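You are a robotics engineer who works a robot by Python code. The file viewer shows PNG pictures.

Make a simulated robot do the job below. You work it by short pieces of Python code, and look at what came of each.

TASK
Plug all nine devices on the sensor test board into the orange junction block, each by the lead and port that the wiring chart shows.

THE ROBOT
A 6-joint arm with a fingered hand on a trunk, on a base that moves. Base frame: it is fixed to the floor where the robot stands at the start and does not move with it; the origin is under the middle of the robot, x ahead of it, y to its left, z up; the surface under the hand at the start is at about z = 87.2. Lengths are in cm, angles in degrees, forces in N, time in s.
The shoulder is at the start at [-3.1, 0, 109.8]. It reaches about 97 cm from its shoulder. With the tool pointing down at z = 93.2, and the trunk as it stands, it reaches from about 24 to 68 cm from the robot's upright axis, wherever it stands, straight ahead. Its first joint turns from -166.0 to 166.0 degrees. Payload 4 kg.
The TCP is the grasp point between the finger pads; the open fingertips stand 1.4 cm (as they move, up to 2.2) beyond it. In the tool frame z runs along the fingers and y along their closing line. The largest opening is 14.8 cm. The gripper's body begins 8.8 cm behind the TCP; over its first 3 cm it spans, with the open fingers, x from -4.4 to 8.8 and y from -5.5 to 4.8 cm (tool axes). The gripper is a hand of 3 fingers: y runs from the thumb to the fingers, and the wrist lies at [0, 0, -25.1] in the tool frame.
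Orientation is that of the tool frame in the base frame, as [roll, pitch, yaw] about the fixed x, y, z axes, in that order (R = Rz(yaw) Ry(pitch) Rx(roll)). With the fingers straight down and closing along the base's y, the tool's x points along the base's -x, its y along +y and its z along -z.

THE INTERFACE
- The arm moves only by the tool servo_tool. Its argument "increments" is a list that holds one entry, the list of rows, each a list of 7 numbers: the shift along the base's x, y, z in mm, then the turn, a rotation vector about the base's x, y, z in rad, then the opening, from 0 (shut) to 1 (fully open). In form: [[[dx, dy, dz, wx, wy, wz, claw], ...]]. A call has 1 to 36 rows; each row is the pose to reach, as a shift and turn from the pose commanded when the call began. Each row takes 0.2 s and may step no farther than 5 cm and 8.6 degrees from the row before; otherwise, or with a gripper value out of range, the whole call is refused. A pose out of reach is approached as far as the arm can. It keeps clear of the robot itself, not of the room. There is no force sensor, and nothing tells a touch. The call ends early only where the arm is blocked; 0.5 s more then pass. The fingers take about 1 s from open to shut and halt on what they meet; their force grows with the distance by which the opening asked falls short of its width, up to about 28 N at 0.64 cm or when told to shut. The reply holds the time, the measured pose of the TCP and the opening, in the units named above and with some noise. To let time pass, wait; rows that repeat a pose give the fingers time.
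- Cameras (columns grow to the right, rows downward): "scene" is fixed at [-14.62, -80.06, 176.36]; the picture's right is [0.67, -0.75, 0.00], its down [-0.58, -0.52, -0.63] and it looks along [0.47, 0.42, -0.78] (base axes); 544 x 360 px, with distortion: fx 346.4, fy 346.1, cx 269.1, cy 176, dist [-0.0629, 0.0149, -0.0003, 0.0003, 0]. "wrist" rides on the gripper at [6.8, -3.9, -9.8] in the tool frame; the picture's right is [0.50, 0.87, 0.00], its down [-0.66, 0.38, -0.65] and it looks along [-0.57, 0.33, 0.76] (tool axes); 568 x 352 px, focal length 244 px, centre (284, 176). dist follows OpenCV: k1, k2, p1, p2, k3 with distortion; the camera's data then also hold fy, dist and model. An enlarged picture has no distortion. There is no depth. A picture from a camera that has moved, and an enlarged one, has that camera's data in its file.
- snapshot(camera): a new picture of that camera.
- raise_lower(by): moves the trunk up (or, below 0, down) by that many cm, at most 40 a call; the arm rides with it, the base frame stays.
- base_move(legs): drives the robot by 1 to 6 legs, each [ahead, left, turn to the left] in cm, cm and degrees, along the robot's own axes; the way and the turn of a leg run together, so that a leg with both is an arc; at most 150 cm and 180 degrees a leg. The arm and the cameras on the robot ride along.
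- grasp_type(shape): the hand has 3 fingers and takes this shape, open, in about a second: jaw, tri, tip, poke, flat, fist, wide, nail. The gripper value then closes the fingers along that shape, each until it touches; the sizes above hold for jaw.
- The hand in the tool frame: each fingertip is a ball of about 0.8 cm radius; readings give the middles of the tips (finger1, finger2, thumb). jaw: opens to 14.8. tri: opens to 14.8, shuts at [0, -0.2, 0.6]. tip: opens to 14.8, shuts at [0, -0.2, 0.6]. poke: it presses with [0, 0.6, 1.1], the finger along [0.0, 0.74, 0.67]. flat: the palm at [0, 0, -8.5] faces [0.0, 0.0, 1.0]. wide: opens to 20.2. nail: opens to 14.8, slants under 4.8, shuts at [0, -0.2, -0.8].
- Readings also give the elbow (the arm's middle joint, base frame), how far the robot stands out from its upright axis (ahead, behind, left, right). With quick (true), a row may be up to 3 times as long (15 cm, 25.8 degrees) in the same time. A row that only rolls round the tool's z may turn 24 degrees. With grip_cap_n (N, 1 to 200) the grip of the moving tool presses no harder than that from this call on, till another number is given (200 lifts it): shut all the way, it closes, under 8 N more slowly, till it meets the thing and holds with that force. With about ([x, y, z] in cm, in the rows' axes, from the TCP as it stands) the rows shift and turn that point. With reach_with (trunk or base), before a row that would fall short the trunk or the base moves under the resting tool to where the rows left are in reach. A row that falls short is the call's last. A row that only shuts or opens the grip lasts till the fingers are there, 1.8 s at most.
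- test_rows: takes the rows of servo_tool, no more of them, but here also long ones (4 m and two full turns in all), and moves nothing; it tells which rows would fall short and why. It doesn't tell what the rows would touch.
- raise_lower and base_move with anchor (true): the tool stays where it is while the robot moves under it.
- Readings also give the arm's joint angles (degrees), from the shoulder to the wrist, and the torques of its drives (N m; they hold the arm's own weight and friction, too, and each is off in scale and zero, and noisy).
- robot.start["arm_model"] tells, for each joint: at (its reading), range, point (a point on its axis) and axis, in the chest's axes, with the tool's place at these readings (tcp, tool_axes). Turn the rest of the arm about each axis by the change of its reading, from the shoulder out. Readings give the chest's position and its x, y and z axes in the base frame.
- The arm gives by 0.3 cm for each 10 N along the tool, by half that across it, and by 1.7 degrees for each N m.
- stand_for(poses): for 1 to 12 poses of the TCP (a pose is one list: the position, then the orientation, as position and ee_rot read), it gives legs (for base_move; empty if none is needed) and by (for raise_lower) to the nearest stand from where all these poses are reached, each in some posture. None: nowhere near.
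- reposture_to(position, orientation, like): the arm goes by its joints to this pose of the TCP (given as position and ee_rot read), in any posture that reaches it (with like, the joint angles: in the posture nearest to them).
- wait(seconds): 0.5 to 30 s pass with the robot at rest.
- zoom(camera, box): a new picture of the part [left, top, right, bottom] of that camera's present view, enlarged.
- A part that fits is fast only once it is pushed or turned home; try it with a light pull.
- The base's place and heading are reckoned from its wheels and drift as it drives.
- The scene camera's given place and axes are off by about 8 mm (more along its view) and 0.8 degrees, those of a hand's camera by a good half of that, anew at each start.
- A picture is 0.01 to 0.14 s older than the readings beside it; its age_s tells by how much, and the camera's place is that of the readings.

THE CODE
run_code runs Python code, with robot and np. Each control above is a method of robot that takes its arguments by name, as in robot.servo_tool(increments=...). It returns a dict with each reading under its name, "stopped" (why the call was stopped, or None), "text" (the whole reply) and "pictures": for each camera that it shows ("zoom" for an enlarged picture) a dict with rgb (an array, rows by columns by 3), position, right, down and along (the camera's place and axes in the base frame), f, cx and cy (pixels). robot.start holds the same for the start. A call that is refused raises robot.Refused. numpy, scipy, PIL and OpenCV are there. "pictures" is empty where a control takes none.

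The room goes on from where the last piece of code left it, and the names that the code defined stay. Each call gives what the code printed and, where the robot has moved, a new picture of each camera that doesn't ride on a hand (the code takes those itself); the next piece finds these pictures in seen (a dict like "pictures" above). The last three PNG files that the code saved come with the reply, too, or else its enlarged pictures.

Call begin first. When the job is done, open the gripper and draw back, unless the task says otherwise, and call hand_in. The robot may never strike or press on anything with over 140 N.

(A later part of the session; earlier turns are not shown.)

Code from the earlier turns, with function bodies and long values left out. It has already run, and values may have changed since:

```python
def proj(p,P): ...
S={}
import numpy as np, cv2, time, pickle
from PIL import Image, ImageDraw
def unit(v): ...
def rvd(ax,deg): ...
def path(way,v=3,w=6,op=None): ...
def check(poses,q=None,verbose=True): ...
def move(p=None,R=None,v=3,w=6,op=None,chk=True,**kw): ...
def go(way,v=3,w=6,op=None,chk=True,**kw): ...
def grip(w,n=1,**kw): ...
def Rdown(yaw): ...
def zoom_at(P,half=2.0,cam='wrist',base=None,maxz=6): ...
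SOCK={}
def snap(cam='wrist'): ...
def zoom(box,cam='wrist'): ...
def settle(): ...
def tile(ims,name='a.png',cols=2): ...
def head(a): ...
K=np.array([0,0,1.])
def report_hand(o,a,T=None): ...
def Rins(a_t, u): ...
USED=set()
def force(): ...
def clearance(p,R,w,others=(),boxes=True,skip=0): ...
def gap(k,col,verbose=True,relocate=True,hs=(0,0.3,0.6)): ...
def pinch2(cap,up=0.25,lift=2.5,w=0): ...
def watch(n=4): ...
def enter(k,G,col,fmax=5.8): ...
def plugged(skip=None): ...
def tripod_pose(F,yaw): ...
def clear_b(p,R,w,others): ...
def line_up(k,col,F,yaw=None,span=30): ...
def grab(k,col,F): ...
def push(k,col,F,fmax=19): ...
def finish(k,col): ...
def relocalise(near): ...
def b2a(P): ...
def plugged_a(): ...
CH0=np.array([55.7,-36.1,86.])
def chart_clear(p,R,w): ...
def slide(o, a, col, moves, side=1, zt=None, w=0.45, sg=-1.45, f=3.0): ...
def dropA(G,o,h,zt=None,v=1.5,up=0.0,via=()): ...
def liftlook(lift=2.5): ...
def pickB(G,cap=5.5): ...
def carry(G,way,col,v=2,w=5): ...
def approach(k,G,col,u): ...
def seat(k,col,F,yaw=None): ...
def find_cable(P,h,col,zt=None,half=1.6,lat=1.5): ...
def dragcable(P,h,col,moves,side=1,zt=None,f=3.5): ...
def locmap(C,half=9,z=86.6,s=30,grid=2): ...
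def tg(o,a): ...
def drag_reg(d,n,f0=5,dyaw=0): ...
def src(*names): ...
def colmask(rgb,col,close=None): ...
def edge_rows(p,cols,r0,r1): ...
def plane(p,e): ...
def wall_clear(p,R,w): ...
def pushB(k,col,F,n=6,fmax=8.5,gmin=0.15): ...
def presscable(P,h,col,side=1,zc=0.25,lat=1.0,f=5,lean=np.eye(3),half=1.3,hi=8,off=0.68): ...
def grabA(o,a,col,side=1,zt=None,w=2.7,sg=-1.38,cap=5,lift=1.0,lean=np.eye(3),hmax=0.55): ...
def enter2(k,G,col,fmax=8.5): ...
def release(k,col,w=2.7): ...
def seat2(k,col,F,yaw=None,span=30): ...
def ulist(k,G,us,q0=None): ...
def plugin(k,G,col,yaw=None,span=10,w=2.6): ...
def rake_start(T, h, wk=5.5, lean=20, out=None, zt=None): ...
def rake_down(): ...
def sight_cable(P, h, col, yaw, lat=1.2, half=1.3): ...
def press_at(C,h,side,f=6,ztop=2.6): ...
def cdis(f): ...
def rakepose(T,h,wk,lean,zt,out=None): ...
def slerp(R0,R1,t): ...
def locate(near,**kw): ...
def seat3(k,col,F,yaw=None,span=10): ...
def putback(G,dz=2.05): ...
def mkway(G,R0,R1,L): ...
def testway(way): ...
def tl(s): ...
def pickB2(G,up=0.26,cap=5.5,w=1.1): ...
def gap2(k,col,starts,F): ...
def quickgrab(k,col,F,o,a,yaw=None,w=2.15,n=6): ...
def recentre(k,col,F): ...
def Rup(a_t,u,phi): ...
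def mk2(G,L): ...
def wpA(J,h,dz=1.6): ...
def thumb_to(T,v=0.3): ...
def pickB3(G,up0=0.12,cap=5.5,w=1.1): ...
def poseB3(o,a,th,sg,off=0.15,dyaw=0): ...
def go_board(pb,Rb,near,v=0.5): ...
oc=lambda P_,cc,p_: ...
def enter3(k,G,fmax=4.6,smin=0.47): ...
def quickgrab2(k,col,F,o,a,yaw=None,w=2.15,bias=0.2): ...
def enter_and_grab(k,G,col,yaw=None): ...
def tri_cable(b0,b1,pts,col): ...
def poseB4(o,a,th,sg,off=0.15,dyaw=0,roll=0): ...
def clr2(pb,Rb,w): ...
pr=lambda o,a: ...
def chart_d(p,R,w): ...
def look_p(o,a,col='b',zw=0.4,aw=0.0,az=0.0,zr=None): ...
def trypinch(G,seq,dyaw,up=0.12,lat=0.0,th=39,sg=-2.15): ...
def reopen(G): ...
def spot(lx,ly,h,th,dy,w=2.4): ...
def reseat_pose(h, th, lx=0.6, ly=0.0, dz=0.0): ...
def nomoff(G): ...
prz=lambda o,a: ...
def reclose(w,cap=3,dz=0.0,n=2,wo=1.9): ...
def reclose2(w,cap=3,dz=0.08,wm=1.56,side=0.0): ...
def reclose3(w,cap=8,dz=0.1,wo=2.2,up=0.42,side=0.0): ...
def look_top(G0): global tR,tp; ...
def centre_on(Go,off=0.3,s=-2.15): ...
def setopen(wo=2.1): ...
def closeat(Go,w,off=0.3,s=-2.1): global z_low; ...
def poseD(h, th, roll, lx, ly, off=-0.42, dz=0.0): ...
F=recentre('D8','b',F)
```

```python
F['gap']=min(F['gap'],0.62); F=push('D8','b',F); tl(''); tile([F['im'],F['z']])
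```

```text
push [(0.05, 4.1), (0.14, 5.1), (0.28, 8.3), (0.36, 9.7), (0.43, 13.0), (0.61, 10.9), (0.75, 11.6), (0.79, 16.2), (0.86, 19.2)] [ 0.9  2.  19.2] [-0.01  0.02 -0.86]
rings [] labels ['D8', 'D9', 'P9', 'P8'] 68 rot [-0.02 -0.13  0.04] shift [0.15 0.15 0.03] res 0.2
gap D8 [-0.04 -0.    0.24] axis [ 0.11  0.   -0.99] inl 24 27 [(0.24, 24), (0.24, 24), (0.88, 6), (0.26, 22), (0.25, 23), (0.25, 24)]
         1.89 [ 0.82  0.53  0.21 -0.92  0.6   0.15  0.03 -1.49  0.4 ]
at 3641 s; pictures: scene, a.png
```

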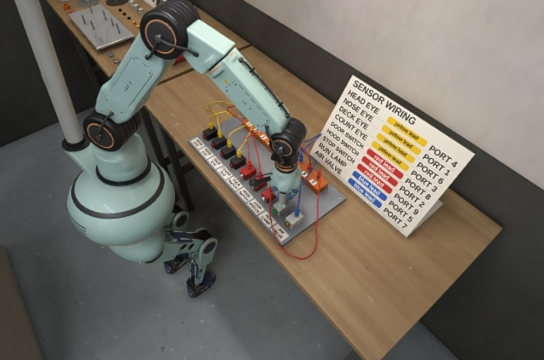

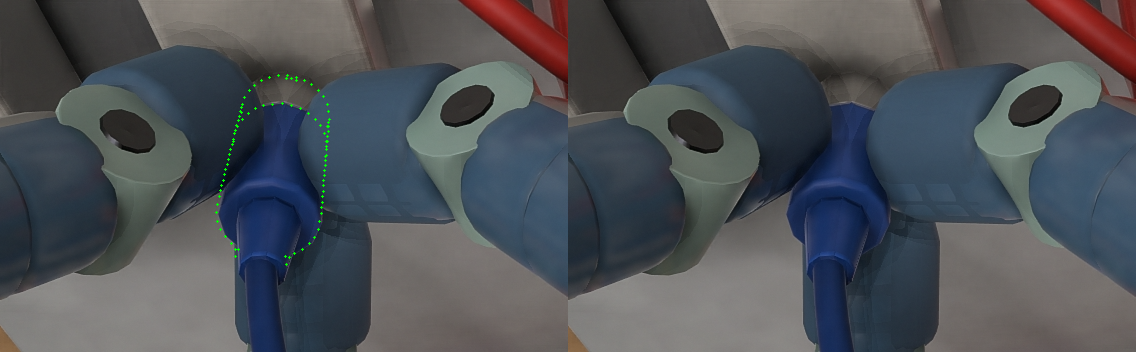

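```python
F=finish('D8','b'); im1=F['im']
move(S['cp']+[0,0,10],None,v=1,op=4.0); settle()
R=Rins([0,-.72,.69],-150); P=b2a(SOCK['D8'])+[-7.5,-3,8.5]
way=[(P+[0,0,4],R),(P,R)]
USED.add('D8'); PL=plugged_a()
print([min(clearance(p,R_,8,PL).values()) for p,R_ in way]); print(check(path(way,3,6,8)))
go(way,v=2,op=8); settle()
F=gap('D8','b',hs=(0,0.3)); tile([im1,F['im'],F['z'],S['locb']])
```

```text
pull True [(0.0, 12.7), (0.03, 10.2), (0.07, 4.0), (0.11, 1.0), (0.04, -1.6), (0.04, 0.1), (0.07, -3.8), (0.09, -6.2)]
  back [ 0.3 -0.6  3.9] 0.01
rings [] labels ['D8', 'D9', 'P9', 'P8'] 79 rot [-0.05 -0.11  0.03] shift [0.1  0.22 0.01] res 0.2
gap D8 [ 0.   -0.   -0.13] axis [-0.03  0.07 -1.  ] inl 57 65 [(-0.13, 57), (-0.14, 56), (-0.14, 56), (-0.14, 55)]
DONE D8
[9.3, 5.85]
check: worst 0.0 jump 7.4 q end [  91.   42.    0.   88.   45.   86. -143.]
(np.float64(6.816778724575479e-09), np.float64(7.4083514804494826), array([  91.267,   42.326,    0.   ,   87.587,   45.154,   85.594, -143.447]))
rings [] labels ['D8', 'D9', 'P9', 'P8'] 58 rot [-0.02 -0.19  0.04] shift [0.01 0.21 0.04] res 0.2
gap D8 [ 0. -0. -0.] axis [ 0.01  0.02 -1.  ] inl 89 97 [(-0.0, 89), (-0.0, 88), (-0.02, 77), (-0.02, 79)]
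at 3652 s; pictures: scene, a.png
```

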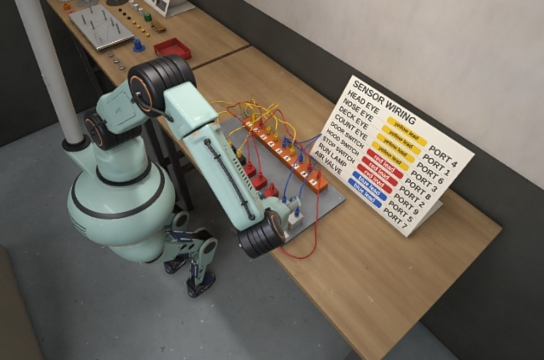

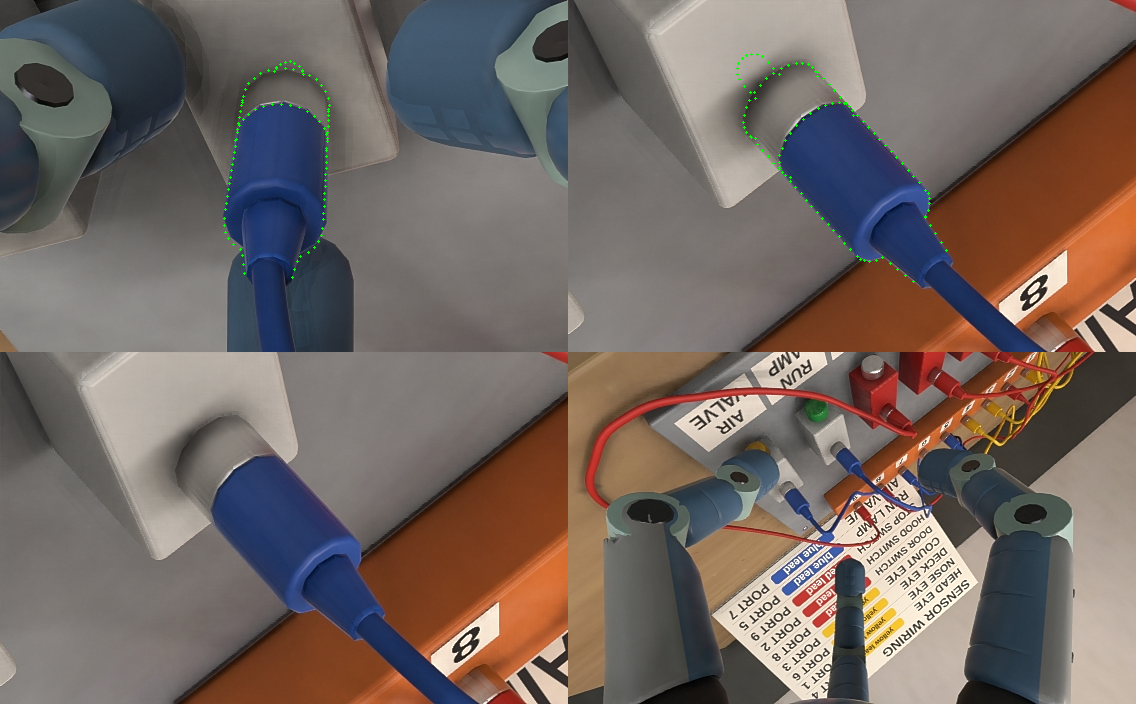

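```python
COL=dict(D1='y',D2='y',D3='y',D4='y',D5='r',D6='r',D7='r',D8='b',D9='b',P1='y',P2='r',P3='y',P4='y',P5='b',P6='y',P7='b',P8='r',P9='r')
GAPS={}
def survey(keys,near):
    ims=[]; locate(near,verbose=False)
    for k in keys:
        try:
            F=gap(k,COL[k],verbose=False,relocate=False,hs=(0,0.35))
            print(k,'gap %.2f'%F['gap'],np.round(F['a'],2),F['nin'],F['nall']); GAPS.setdefault(k,[]).append((round(float(F['gap']),2),F['nin'],F['nall']))
            im=Image.fromarray(F['z']['rgb']); ImageDraw.Draw(im).text((8,8),k,fill=(0,255,0)); ims.append(np.array(im.resize((378,234))))
        except Exception as e: print(k,'ERR',e)
    return ims
R=Rins([0,-.72,.69],-150)
way=[(b2a(SOCK['D8'])+[-7.5,-3,14],R),(b2a(SOCK['D6'])+[-4,-4,13.5],R)]
print([min(clearance(p,R_,14.8,PL).values()) for p,R_ in way]); print(check(path(way,3,6,14.8))); print(testway(way))
```

```text
[10.19, 7.32]
check: worst 0.0 jump 6.5 q end [  86.   25.    0.  109.   49.   80. -143.]
(np.float64(1.0407543491872874e-11), np.float64(6.488335156392594), array([  85.927,   24.504,    0.   ,  108.632,   48.649,   80.476, -143.061]))
every row is in reach
fingertips at the last pose, as now bent (base frame): [[29.6, -32.7, 104.9], [33.8, -39.9, 104.9], [27.4, -38.8, 99.7]]
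every row is in reach
fingertips at the last pose, as now bent (base frame): [[29.6, -32.7, 104.9], [33.8, -39.9, 104.9], [27.4, -38.8, 99.7]]
at 3652 s; pictures: scene
```

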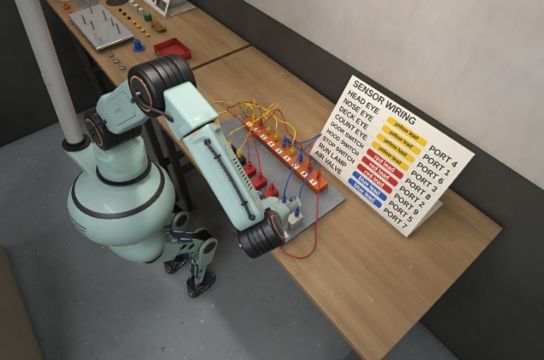

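```python
ims=survey(['D9','D8','D7','D6','D5','P9','P8','P7','P6','P5','P4','P3'],'D7')
tile(ims,cols=3)
```

```text
D9 gap -0.07 [-0.07  0.02 -1.  ] 70 81
D8 gap -0.02 [-0.    0.02 -1.  ] 81 89
D7 gap 0.08 [ 0.03  0.   -1.  ] 81 90
D6 gap 0.02 [-0.02 -0.04 -1.  ] 94 98
D5 gap 0.09 [ 0.06  0.03 -1.  ] 24 25
P9 gap -0.01 [-0.03  0.04 -1.  ] 75 93
P8 gap -0.04 [-0.07 -0.03 -1.  ] 57 73
P7 gap 0.02 [-0.05 -0.03 -1.  ] 65 86
P6 gap 0.05 [ 0.04  0.01 -1.  ] 40 47
P5 gap 0.01 [-0.01 -0.02 -1.  ] 62 86
P4 gap 0.03 [ 0.05  0.02 -1.  ] 91 98
P3 gap 0.06 [ 0.02 -0.01 -1.  ] 69 98
at 3652 s; pictures: a.png
```

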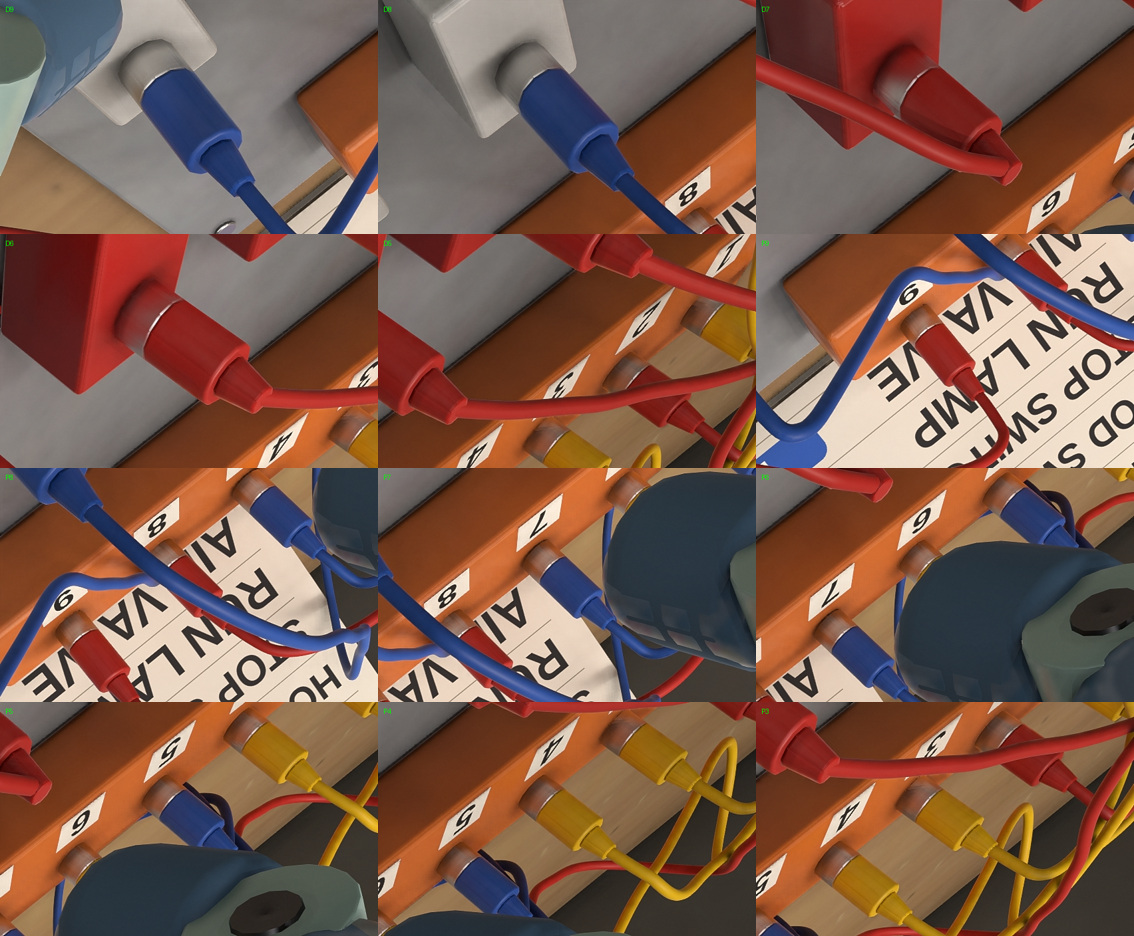

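```python
def cam_of(p,R): return p+R@np.array([6.8,-3.9,-9.8]), R@np.array([-0.57,0.33,0.76])
cands=[]
for u in(-170,-150,-130,-110):
  for t in(20,30):
    R=Rins([0,-np.sin(np.radians(t)),np.cos(np.radians(t))],u)
    for P in([32,-26,106],[34,-20,107],[30,-30,106]):
        P=np.array(P,float); way=[(S['cp']+[0,0,8],S['cR']),(P,R)]
        wo,ju,q=check(path(way,3,6,8),verbose=False); c,al=cam_of(P,R)
        ang=[round(float(np.degrees(np.arccos(unit(SOCK[k]-c)@al)))) for k in('D1','D3','D5','P1','P6')]
        print(u,t,P,round(wo,2),np.round(q),np.round(c),ang)
```

```text
code474:9: RuntimeWarning: invalid value encountered in arccos
  ang=[round(float(np.degrees(np.arccos(unit(SOCK[k]-c)@al)))) for k in('D1','D3','D5','P1','P6')]
Traceback (most recent call last):
  File "code474", line 9, in <module>
    ang=[round(float(np.degrees(np.arccos(unit(SOCK[k]-c)@al)))) for k in('D1','D3','D5','P1','P6')]
         ~~~~~^^^^^^^^^^^^^^^^^^^^^^^^^^^^^^^^^^^^^^^^^^^^^^^^^^
ValueError: cannot convert float NaN to integer
at 3652 s; pictures: none, as the robot has not moved
```

```python
def cam_of(p,R): return p+R@np.array([6.8,-3.9,-9.8]), unit(R@np.array([-0.57,0.33,0.76]))
for u in(-190,-170,-150):
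  for t in(15,28):
    R=Rins([0,-np.sin(np.radians(t)),np.cos(np.radians(t))],u)
    for P in([34,-26,107],[38,-20,108],[38,-12,108]):
        P=np.array(P,float); way=[(S['cp']+[0,0,8],S['cR']),(P,R)]
        wo,ju,q=check(path(way,3,6,8),verbose=False); c,al=cam_of(P,R)
        ang=[round(float(np.degrees(np.arccos(unit(SOCK[k]-c)@al)))) for k in('D1','D3','D5','P1','P6')]
        print(u,t,P,round(wo,2),np.round(q),np.round(c),ang)
```

```text
-190 15 [ 34. -26. 107.] 0.0 [ 59. -11.   0. 130.  26.  49. -66.] [ 29. -18. 115.] [66, 46, 26, 48, 14]
-190 15 [ 38. -20. 108.] 0.0 [ 45. -16.   0. 132.  21.  48. -48.] [ 33. -12. 116.] [57, 37, 25, 38, 5]
-190 15 [ 38. -12. 108.] 0.0 [ 30. -25.   0. 138.  14.  46. -29.] [ 33.  -4. 116.] [42, 25, 21, 24, 5]
-190 28 [ 34. -26. 107.] 0.0 [ 68. -13.   0. 138.  46.  46. -89.] [ 27. -18. 114.] [70, 50, 31, 49, 15]
-190 28 [ 38. -20. 108.] 0.0 [ 53. -21.   0. 140.  41.  41. -71.] [ 31. -12. 115.] [62, 43, 31, 39, 11]
-190 28 [ 38. -12. 108.] 0.0 [ 36. -32.   0. 147.  30.  36. -48.] [ 31.  -4. 115.] [47, 31, 28, 25, 9]
-170 15 [ 34. -26. 107.] 0.0 [ 61.  -8.   0. 127.  27.  55. -88.] [ 27. -20. 115.] [58, 41, 26, 38, 6]
-170 15 [ 38. -20. 108.] 0.0 [ 49. -14.   0. 130.  25.  53. -74.] [ 31. -14. 116.] [52, 37, 30, 29, 9]
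-170 15 [ 38. -12. 108.] 0.0 [ 35. -23.   0. 137.  21.  50. -58.] [ 31.  -6. 116.] [39, 28, 30, 16, 16]
-170 28 [ 34. -26. 107.] 0.0 [  71.   -7.    0.  132.   45.   57. -108.] [ 25. -21. 114.] [60, 45, 32, 38, 10]
-170 28 [ 38. -20. 108.] 0.0 [ 58. -15.   0. 136.  44.  52. -96.] [ 29. -15. 115.] [56, 42, 37, 30, 16]
-170 28 [ 38. -12. 108.] 0.0 [ 46. -26.   0. 144.  42.  48. -83.] [ 29.  -7. 115.] [43, 34, 37, 18, 21]
-150 15 [ 34. -26. 107.] 0.0 [  62.   -5.    0.  124.   27.   60. -107.] [ 25. -23. 115.] [49, 36, 27, 28, 8]
-150 15 [ 38. -20. 108.] 0.0 [ 50. -10.   0. 127.  26.  58. -95.] [ 29. -17. 116.] [46, 35, 35, 21, 19]
-150 15 [ 38. -12. 108.] 0.0 [ 38. -20.   0. 134.  24.  55. -82.] [ 29.  -9. 116.] [35, 31, 39, 10, 27]
-150 28 [ 34. -26. 107.] 0.0 [  70.   -1.    0.  126.   40.   66. -123.] [ 24. -24. 114.] [50, 38, 33, 27, 14]
-150 28 [ 38. -20. 108.] 0.0 [  60.   -9.    0.  130.   41.   62. -114.] [ 28. -18. 115.] [48, 40, 42, 22, 25]
-150 28 [ 38. -12. 108.] 0.0 [  50.  -20.    0.  139.   42.   58. -105.] [ 28. -10. 115.] [39, 37, 46, 15, 32]
at 3652 s; pictures: none, as the robot has not moved
```

```python
for u in(-125,-110):
  for t in(30,40):
    R=Rins([0,-np.sin(np.radians(t)),np.cos(np.radians(t))],u)
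    for P in([31,-36,105],[33,-30,106],[35,-26,107]):
        P=np.array(P,float); way=[(S['cp']+[0,0,8],S['cR']),(P,R)]
        wo,ju,q=check(path(way,3,6,8),verbose=False); c,al=cam_of(P,R)
        ang=[round(float(np.degrees(np.arccos(unit(SOCK[k]-c)@al)))) for k in('D1','D3','D5','P1','P6')]
        el=[round(float(np.degrees(np.arcsin(unit(c-SOCK[k])[2])))) for k in('D1','D3','D5')]
        print(u,t,P,round(wo,2),np.round(q),np.round(c),ang,el,min(clearance(P,R,8,PL).values()))
```

```text
-125 30 [ 31. -36. 105.] 0.0 [  75.   20.    0.  102.   30.   80. -145.] [ 21. -39. 112.] [41, 34, 27, 21, 9] [29, 38, 50] 8.46
-125 30 [ 33. -30. 106.] 0.0 [  71.   12.    0.  111.   32.   77. -143.] [ 23. -33. 113.] [38, 32, 31, 16, 19] [35, 46, 60] 9.09
-125 30 [ 35. -26. 107.] 0.0 [  67.    6.    0.  116.   34.   76. -139.] [ 25. -29. 114.] [37, 33, 37, 14, 27] [41, 54, 66] 9.89
-125 40 [ 31. -36. 105.] 0.0 [  78.   25.    0.   99.   35.   88. -149.] [ 20. -40. 110.] [40, 35, 30, 20, 15] [27, 35, 46] 7.77
-125 40 [ 33. -30. 106.] 0.0 [  74.   17.    0.  109.   37.   84. -147.] [ 22. -34. 111.] [38, 34, 35, 17, 24] [32, 43, 56] 8.43
-125 40 [ 35. -26. 107.] 0.0 [  70.   11.    0.  115.   39.   82. -145.] [ 24. -30. 112.] [39, 36, 42, 17, 31] [38, 50, 63] 9.18
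-110 30 [ 31. -36. 105.] 0.0 [  73.   23.    0.   97.   25.   85. -154.] [ 22. -41. 112.] [31, 25, 23, 12, 15] [28, 36, 49] 8.14
-110 30 [ 33. -30. 106.] 0.0 [  68.   15.    0.  107.   27.   82. -151.] [ 24. -35. 113.] [29, 25, 30, 8, 25] [34, 44, 59] 8.86
-110 30 [ 35. -26. 107.] 0.0 [  64.   10.    0.  111.   28.   80. -148.] [ 26. -31. 114.] [29, 28, 38, 8, 33] [39, 52, 67] 9.82
-110 40 [ 31. -36. 105.] 0.0 [  74.   28.    0.   92.   28.   93. -156.] [ 21. -42. 110.] [30, 26, 27, 11, 20] [26, 34, 45] 7.48
-110 40 [ 33. -30. 106.] 0.0 [  71.   20.    0.  103.   30.   90. -154.] [ 23. -36. 111.] [29, 28, 34, 10, 30] [31, 41, 56] 8.22
-110 40 [ 35. -26. 107.] 0.0 [  67.   15.    0.  108.   32.   88. -152.] [ 25. -32. 112.] [31, 32, 43, 13, 38] [36, 48, 64] 9.12
at 3652 s; pictures: none, as the robot has not moved
```

```python
R=Rins([0,-np.sin(np.radians(40)),np.cos(np.radians(40))],-112)
go([(S['cp']+[0,0,8],S['cR']),(np.array([30,-37,106.]),R)],v=2,w=6,op=8); settle()
ims=survey(['D1','D2','D3','D4','D5','D6','P1','P2','P6'],'D4')
tile(ims+[np.array(Image.fromarray(S['locb']['rgb']).resize((378,234)))],cols=3)
```

```text
D1 gap 0.11 [ 0.01  0.01 -1.  ] 90 98
D2 gap 0.16 [ 0.03  0.05 -1.  ] 83 95
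D3 gap 0.04 [ 0. -0. -1.] 85 95
D4 gap 0.10 [ 0.02  0.02 -1.  ] 77 95
D5 gap 0.08 [ 0.05  0.02 -1.  ] 85 93
D6 gap 0.11 [ 0.03 -0.01 -1.  ] 81 90
P1 gap 0.22 [-0.06 -0.09 -0.99] 43 72
P2 gap -0.03 [-0.05 -0.04 -1.  ] 66 86
P6 gap 0.02 [ 0.01 -0.02 -1.  ] 75 96
at 3655 s; pictures: scene, a.png
```

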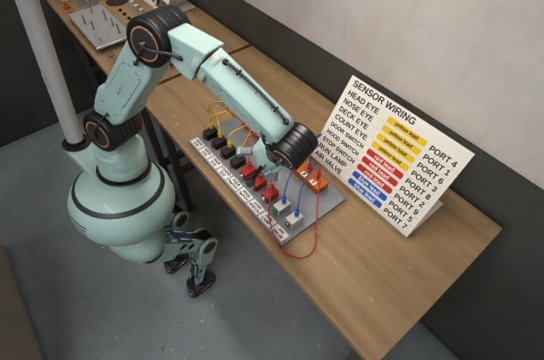

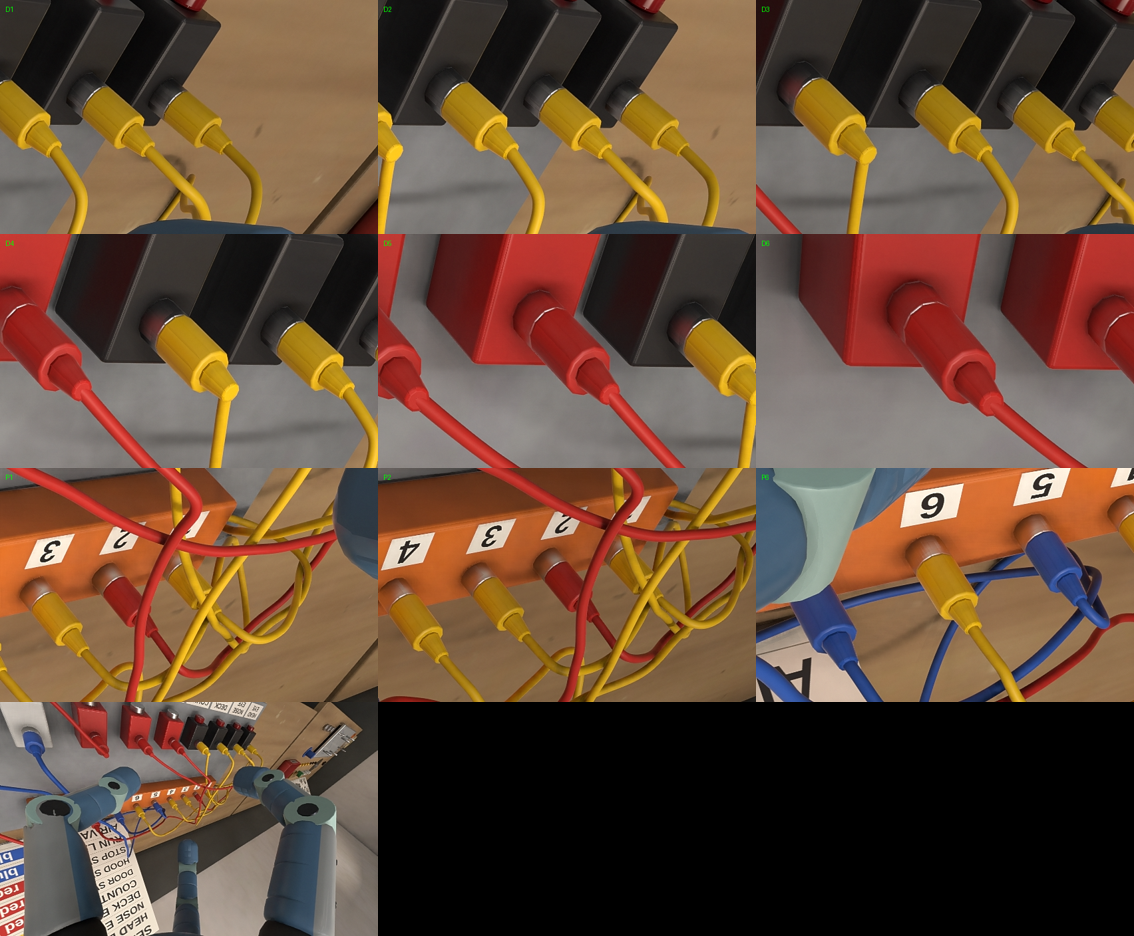

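```python
way=[(np.array([32,-34,113.]),S['cR']),(np.array([42,-26,116.]),Rdown(60)),(np.array([50,-26,114.]),Rdown(60))]
print([chart_clear(p,R,14.8) for p,R in way]); print(check(path(way,3,6,14.8)))
go(way,v=3,w=6,op=14.8); settle()
b=snap(); z1=zoom_at([53,-33,93],8,base=b); z2=zoom_at([53,-30,92],4.5,base=b); z3=zoom_at([55,-36,95],6,base=b)
tile([b,z1,z2,z3,zoom_at([50,-36,94],11,'scene'),zoom_at([52,-31,94],6,'scene')])
```

```text
[22.83, 17.91, 12.96]
check: worst 0.0 jump 8.9 q end [ 35.   8.   0.  91.   5.  74. -98.]
(np.float64(8.120442735066981e-11), np.float64(8.902684666699571), array([ 35.312,   7.654,   0.   ,  91.093,   5.318,  74.062, -97.885]))
at 3658 s; pictures: scene, a.png
```

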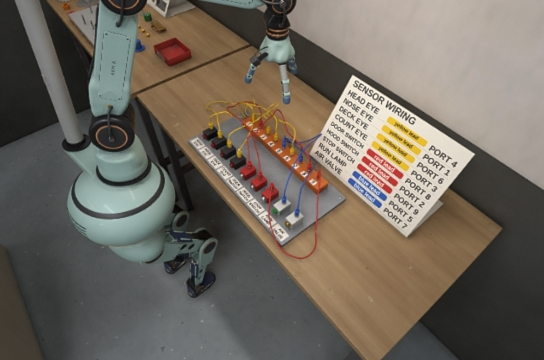

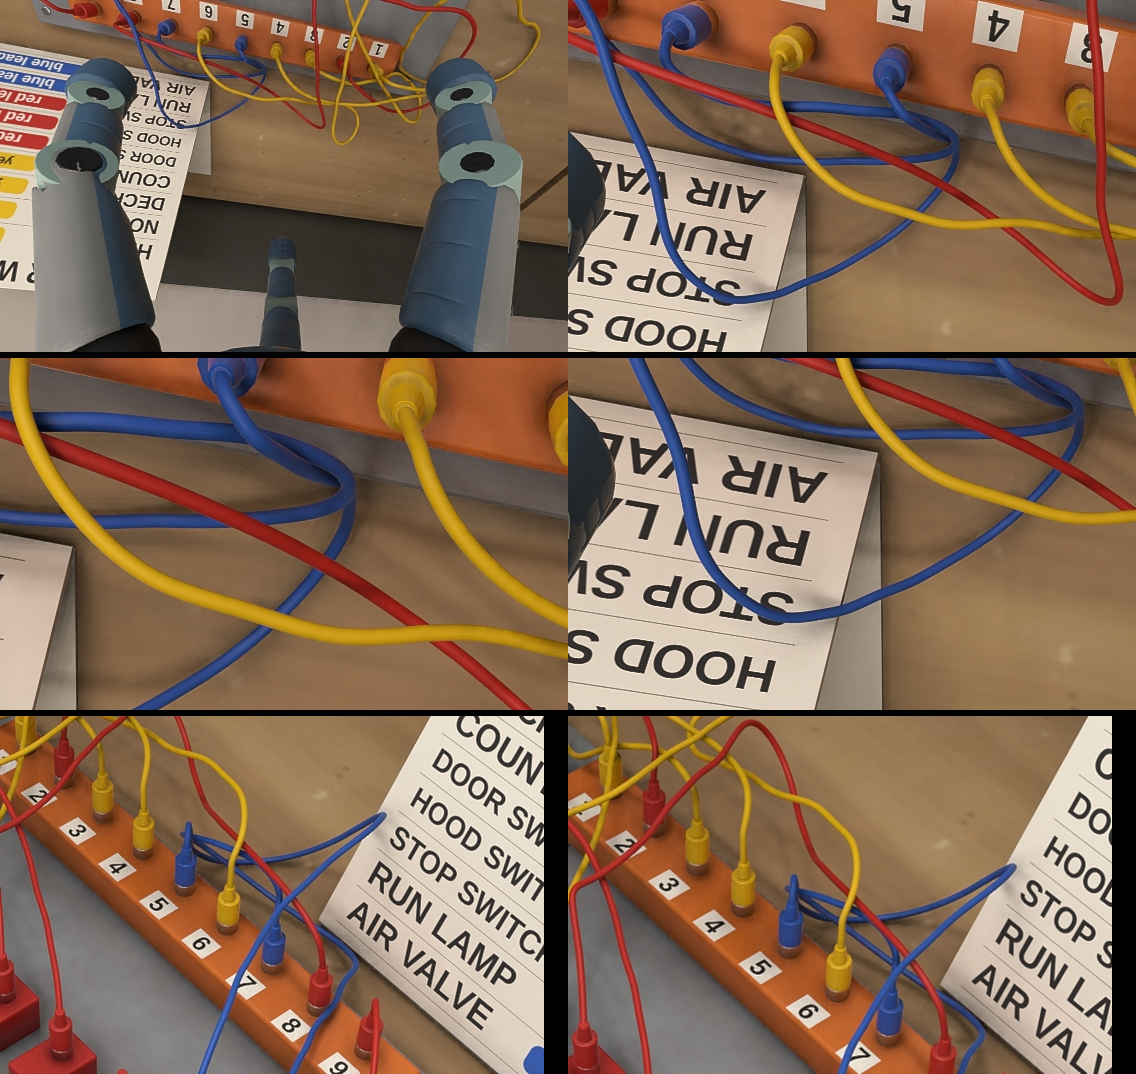

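```python
X=np.array([52.5,-28,90.]); ims=[]
for P,yaw in[([60,-22,108],90),([66,-22,104],130),([64,-14,106],175)]:
    P=np.array(P,float); R=Rdown(yaw); c,al=cam_of(P,R)
    wo,ju,q=check(path([(P,R)],3,7,14.8),verbose=False)
    print(P,yaw,round(wo,2),np.round(q),np.round(c),round(float(np.degrees(np.arccos(unit(X-c)@al)))),chart_clear(P,R,14.8),wall_clear(P,R,14.8))
for P,yaw in[([62,-22,108],20),([64,-24,106],-30),([66,-22,104],-60),([62,-20,108],-90)]:
    P=np.array(P,float); R=Rdown(yaw); c,al=cam_of(P,R)
    wo,ju,q=check(path([(P,R)],3,7,14.8),verbose=False)
    print(P,yaw,round(wo,2),np.round(q),np.round(c),round(float(np.degrees(np.arccos(unit(X-c)@al)))),chart_clear(P,R,14.8),wall_clear(P,R,14.8))
```

```text
[ 60. -22. 108.] 90 0.0 [  24.   20.    0.   82.    4.   70. -117.] [ 53. -26. 118.] 44 6.02 20.04
[ 66. -22. 104.] 130 0.0 [  21.   30.    0.   71.    3.   71. -154.] [ 63. -29. 114.] 51 6.62 14.2
[ 64. -14. 106.] 175 4.75 [   8.   20.    0.   85.   -9.   65. -172.] [ 67. -21. 116.] 50 14.52 15.31
[ 62. -22. 108.] 20 0.0 [ 23.  22.   0.  77.   4.  72. -46.] [ 56. -17. 118.] 38 9.68 17.2
[ 64. -24. 106.] -30 0.0 [24. 28.  0. 72.  4. 72.  3.] [ 64. -16. 116.] 27 3.37 15.76
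[ 66. -22. 104.] -60 0.0 [21. 30.  0. 71.  3. 71. 36.] [ 70. -15. 114.] 16 6.25 12.1
[ 62. -20. 108.] -90 0.0 [21. 21.  0. 79.  3. 71. 66.] [ 69. -16. 118.] 6 13.13 16.83
at 3658 s; pictures: none, as the robot has not moved
```

```python
ims=[]
way=[(np.array([58,-20,114.]),Rdown(0)),(np.array([62,-19,112.]),Rdown(-80))]
print([chart_clear(p,R,14.8) for p,R in way],check(path(way,3,7,14.8)))
go(way,v=3,w=7,op=14.8); settle(); b=snap(); ims+=[zoom_at(X+[0,-3,1],8,base=b),zoom_at(X,3.5,base=b)]
P=np.array([73,-18,103.]); R=Rdown(-75); print(chart_clear(P,R,11),wall_clear(P,R,11),check(path([(P+[0,0,6],R),(P,R)],3,7,11)))
go([(P+[0,0,6],R),(P,R)],v=3,w=7,op=11); settle(); b=snap(); ims+=[zoom_at(X+[0,-3,1],8,base=b),zoom_at(X,3.5,base=b),b]
tile(ims)
```

```text
check: worst 0.0 jump 8.1 q end [21. 19.  0. 75.  3. 77. 57.]
[9.75, 14.67] (np.float64(2.3536607282631566e-08), np.float64(8.097642050983055), array([20.6  , 19.332,  0.   , 75.483,  3.198, 76.902, 57.462]))
check: worst 0.0 jump 10.8 q end [16. 41.  0. 53.  2. 78. 58.]
13.45 7.05 (np.float64(4.094681585965169e-09), np.float64(10.769040948218155), array([15.503, 40.593,  0.   , 52.722,  2.419, 78.144, 57.737]))
at 3665 s; pictures: scene, a.png
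```

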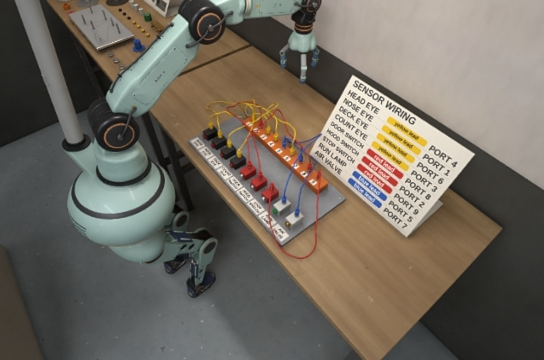

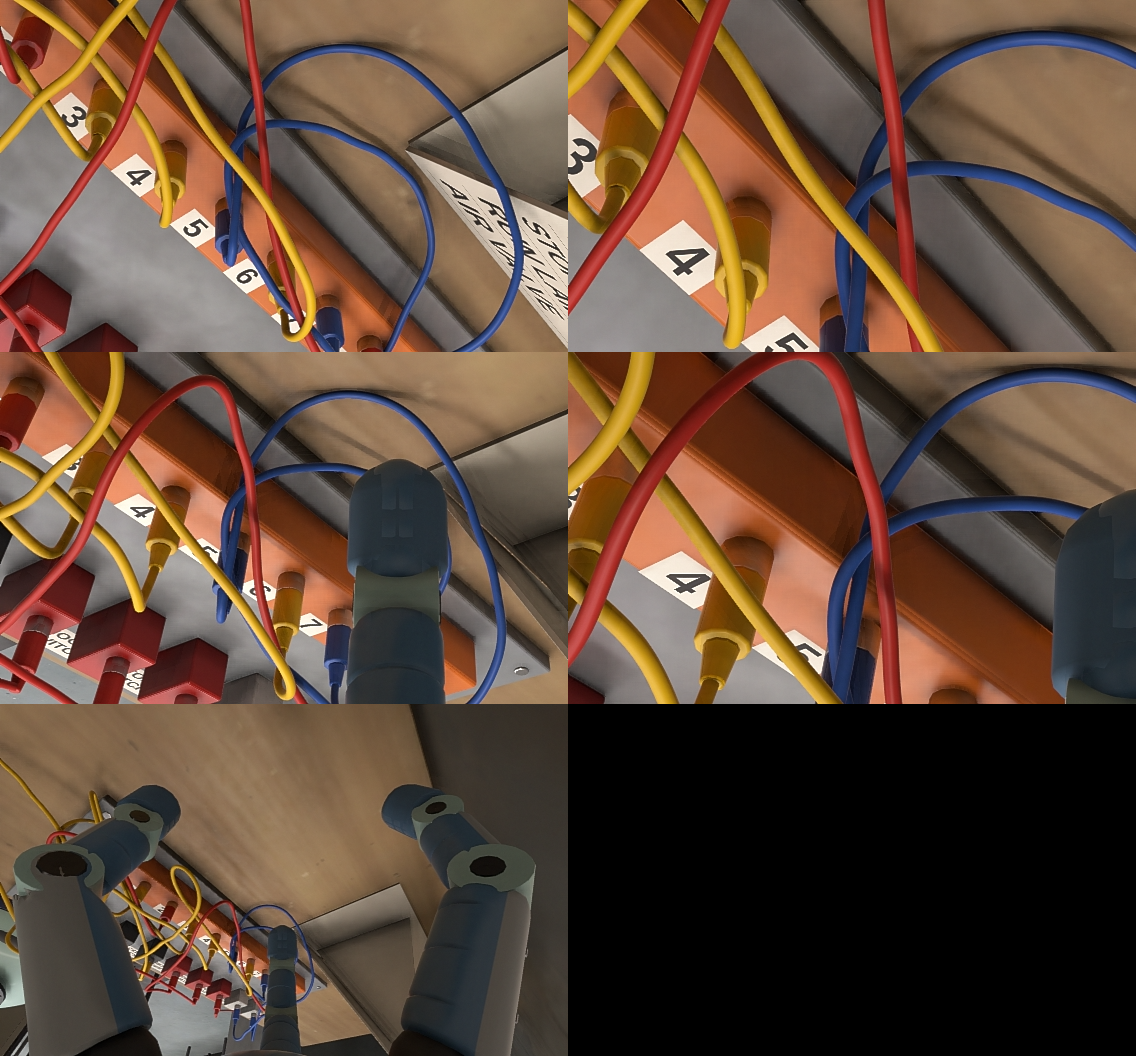

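```python
ims=[]
for P,yaw in[([72,-27,110],-125)]:
    P=np.array(P,float); R=Rdown(yaw); way=[(S['cp']+[0,0,7],S['cR']),(P,R)]
    print(chart_clear(P,R,9),wall_clear(P,R,9),check(path(way,3,7,9)))
    assert chart_clear(P,R,9)>3
    go(way,v=3,w=7,op=9); settle(); b=snap(); ims+=[b,zoom_at(X+[0,-4,2],9,base=b),zoom_at(X+[-1,-1,2],3.5,base=b)]
tile(ims)
```

```text
check: worst 0.0 jump 5.4 q end [ 24.  51.   0.  23.   4.  99. 101.]
7.63 4.95 (np.float64(5.239242822507763e-09), np.float64(5.439531552183993), array([ 23.862,  50.54 ,   0.   ,  22.558,   3.622,  98.766, 100.504]))
at 3669 s; pictures: scene, a.png
```

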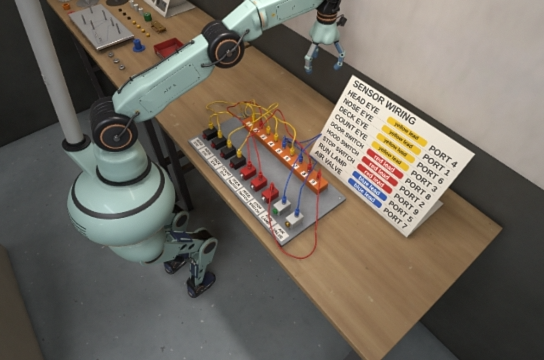

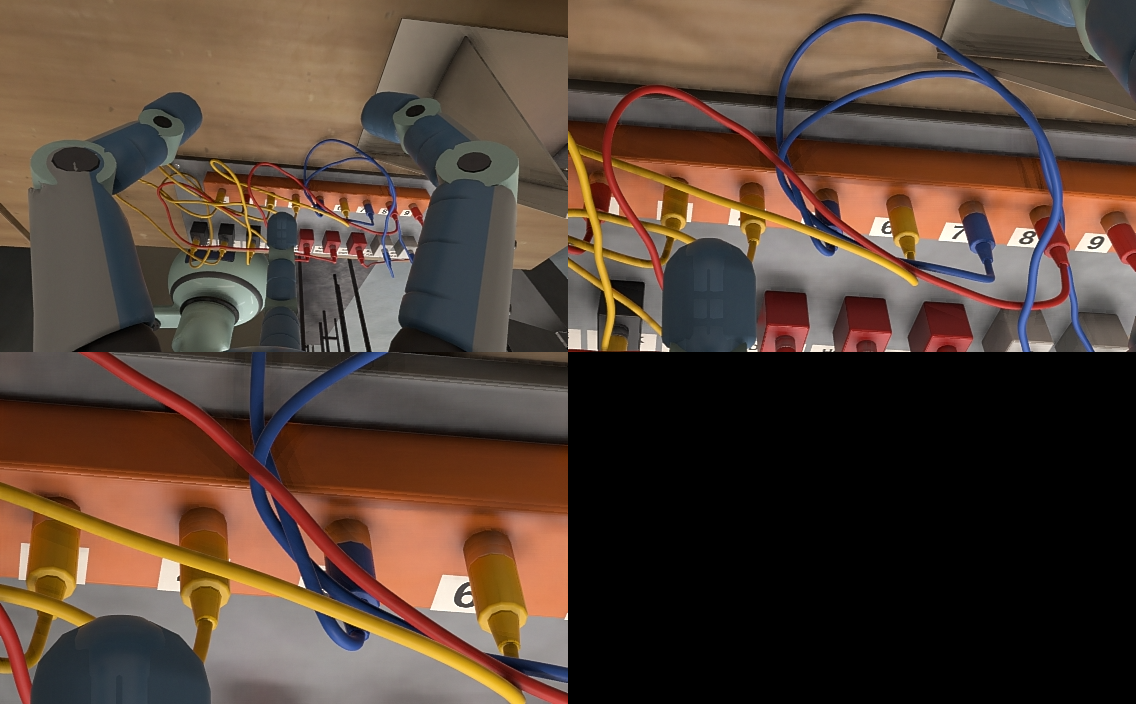

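```python
way=[(np.array([64,-16,112.]),Rdown(-80)),(np.array([54,4,112.]),Rdown(-30)),(np.array([49,10,105.]),Rdown(-25))]
print([ (chart_clear(p,R,10),wall_clear(p,R,10)) for p,R in way],check(path(way,3,7,10)))
go(way,v=3,w=7,op=10); settle()
ims=survey(['D1','D2','D3','D4','P1','P2'],'D1')
tile(ims+[np.array(Image.fromarray(S['locb']['rgb']).resize((378,234)))],cols=3)
```

```text
check: worst 0.0 jump 17.8 q end [-17.   0.   0. 116.  -3.  56.  42.]
[(17.66, 16.68), (34.8, 31.53), (40.45, 37.91)] (np.float64(1.4733074149894449e-09), np.float64(17.755957391378896), array([-17.189,   0.049,   0.   , 115.575,  -3.148,  55.939,  42.323]))
D1 gap 0.05 [-0.   -0.02 -1.  ] 76 90
D2 gap 0.02 [-0.01 -0.   -1.  ] 63 83
D3 gap 0.77 [-0.09 -0.29 -0.95] 45 74
D4 gap 0.25 [-0.05 -0.16 -0.99] 53 81
P1 gap 0.00 [ 0. -0. -1.] 0 0
P2 gap 0.00 [ 0. -0. -1.] 0 0
at 3673 s; pictures: scene, a.png
```

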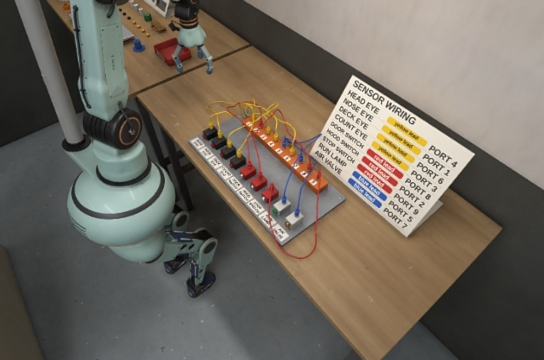

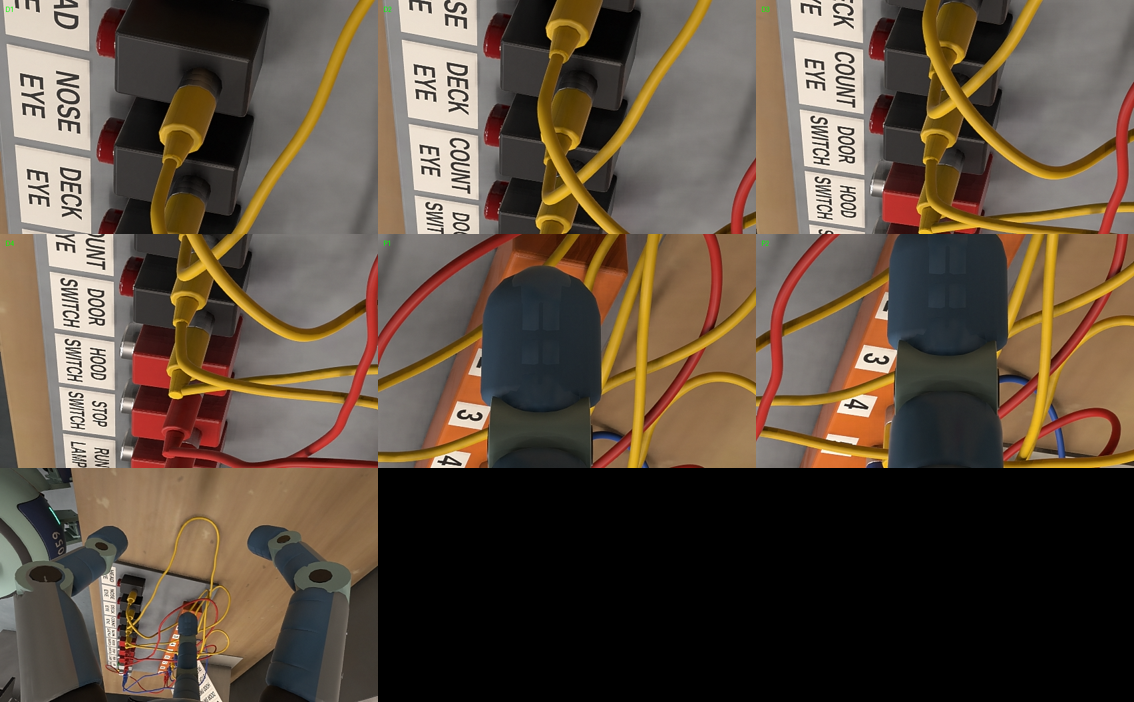

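```python
move([44,8,106],Rdown(-15),v=2,w=6,op=14.8); settle()
locate('P1',verbose=True); F=gap('P1','y',relocate=False,hs=(0,0.35)); F2=gap('P2','r',relocate=False,hs=(0,0.35))
tile([F['im'],F['z'],F2['z'],S['locb']])
```

```text
rings [] labels ['P1', 'P2', 'P3', 'D2', 'D3'] 134 rot [-0.03 -0.16  0.13] shift [ 0.03 -0.11 -0.04] res 0.2
gap P1 [-0.02  0.02  0.1 ] axis [ 0.03 -0.08 -1.  ] inl 62 87 [(0.1, 60), (0.1, 62), (0.08, 62), (0.78, 53)]
gap P2 [-0.    0.01  0.02] axis [-0.01 -0.04 -1.  ] inl 24 26 [(0.02, 24), (0.02, 22)]
at 3675 s; pictures: scene, a.png
```

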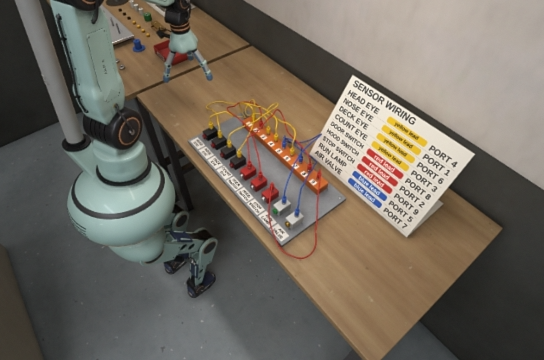

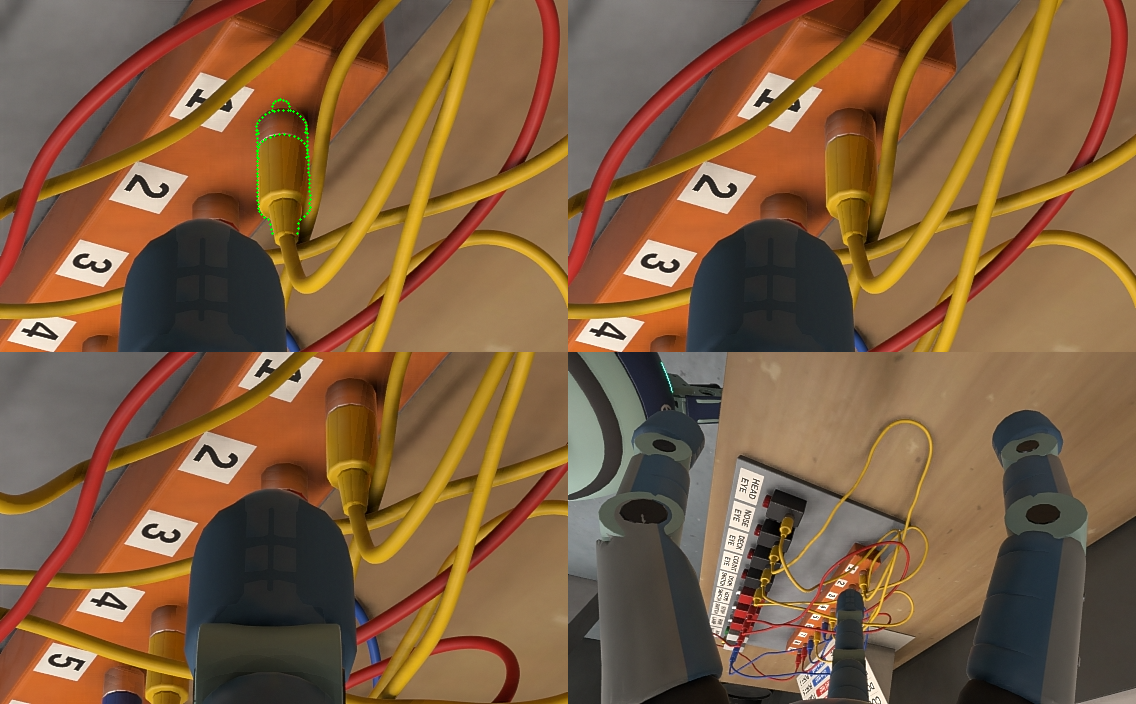

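```python
way=[(np.array([44,2,116.]),Rdown(0)),(np.array([40,-18,120.]),Rdown(60))]
print(check(path(way,3,7,14.8))); go(way,v=3,w=7,op=14.8); settle()
b=snap()
R_=Rdown(60)@rvd([0.5,0.866,0],0)  # keep
z1=zoom_at([47,-17,96],12,base=b)
tile([b,z1,zoom_at([44,-22,95],17,'scene'),zoom([315,70,470,240],'scene')])
print(proj(snap('scene'),np.array([CH0])))
```

```text
check: worst 0.0 jump 11.5 q end [ 35. -13.   0. 106.   5.  80. -97.]
(np.float64(1.0639198676093362e-11), np.float64(11.523202080190426), array([ 35.397, -12.914,   0.   , 105.7  ,   5.21 ,  80.007, -97.418]))
!! stopped None err 6.52 18.9
clock: 3677.4
position: [41.38, -11.73, 118.88]
ee_rot: [-179.9, -0.4, 131.1]
grip_width: 14.72
shape: jaw
fingertips: [[7.05, 4.01, 0.61], [-7.14, 4.1, 0.64], [0.09, -8.18, 0.59]]
joint angles: [23.2, -15.6, 0.0, 109.5, 3.6, 78.2, -66.3]
joint torques: [0.87, -5.93, -0.25, -8.03, -0.11, -0.12, 0.06]
elbow: [10.3, 2.84, 147.23]
out of reach, approached as far as the arm can: row 11 (row 11: the arm would meet the robot's body; short by 1.9 cm and 5.0 degrees)
joints allow a turn about the tool's z of: [230.0, -100.0]
trunk travel left (down, up): [-25.0, 6.7]
robot x, y, heading: [13.53, 0.28, -1.4]
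stands out: [37.4, 29.3, 35.5, 26.0]
chest position: [7.19, 0.24, 110.31]
chest axes: [[0.9878, -0.0248, -0.1541], [0.0251, 0.9997, -0.0001], [0.154, -0.0037, 0.9881]]
Traceback (most recent call last):
  File "code484", line 2, in <module>
    print(check(path(way,3,7,14.8))); go(way,v=3,w=7,op=14.8); settle()
                                      ~~^^^^^^^^^^^^^^^^^^^^^
RuntimeError: move fell short
at 3677 s; pictures: scene
```

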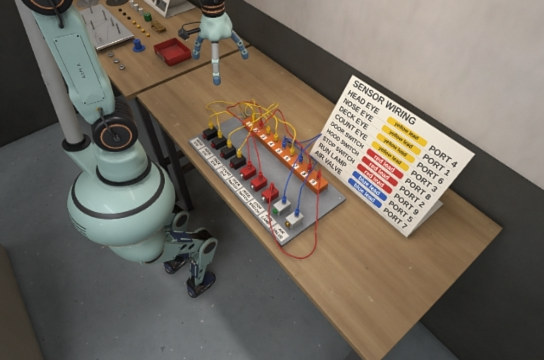

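```python
print(np.round(S['cp'],1),np.round(S['p'],1))
b=snap()
z1=zoom_at([47,-17,96],12,base=b)
tile([b,z1,zoom_at([44,-22,95],17,'scene'),zoom([315,70,470,240],'scene')])
```

```text
[ 41.4 -11.7 118.9] [ 41.4 -11.7 118.9]
at 3677 s; pictures: a.png
```

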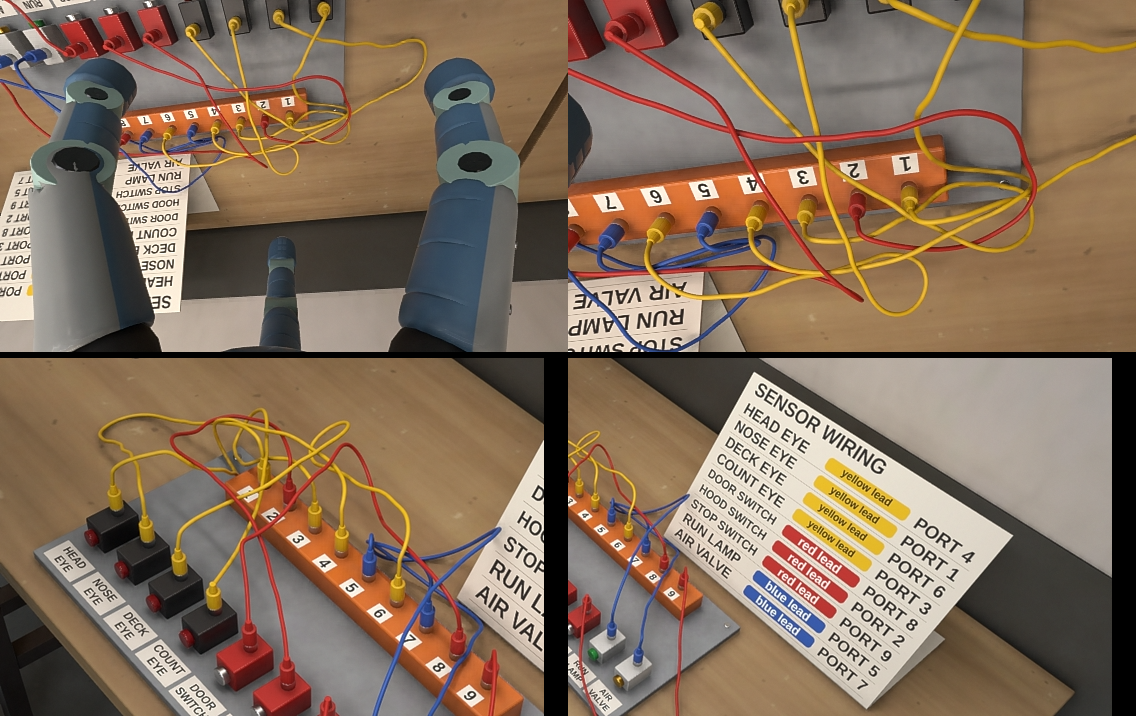

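```python
way=[(np.array([44,4,116.]),Rdown(10)),(np.array([46,16,114.]),Rdown(10))]
print(testway(way)); go(way,v=3,w=6,op=14.8); settle()
robot.wait(seconds=3)
s0=robot.start['pictures']['scene']['rgb']; s1=snap('scene')['rgb']
d=np.abs(s0.astype(int)-s1.astype(int)).max(2); dm=np.stack([np.clip(d*3,0,255).astype(np.uint8)]*3,-1)
tile([s0,s1,dm,zoom_at([42,-29,92],30,'scene')['rgb']])
```

```text
every row is in reach
fingertips at the last pose, as now bent (base frame): [[48.9, 23.9, 113.3], [51.4, 9.9, 113.4], [38.0, 14.8, 113.3]]
every row is in reach
fingertips at the last pose, as now bent (base frame): [[48.9, 23.9, 113.3], [51.4, 9.9, 113.4], [38.0, 14.8, 113.3]]
at 3684 s; pictures: scene, a.png
```

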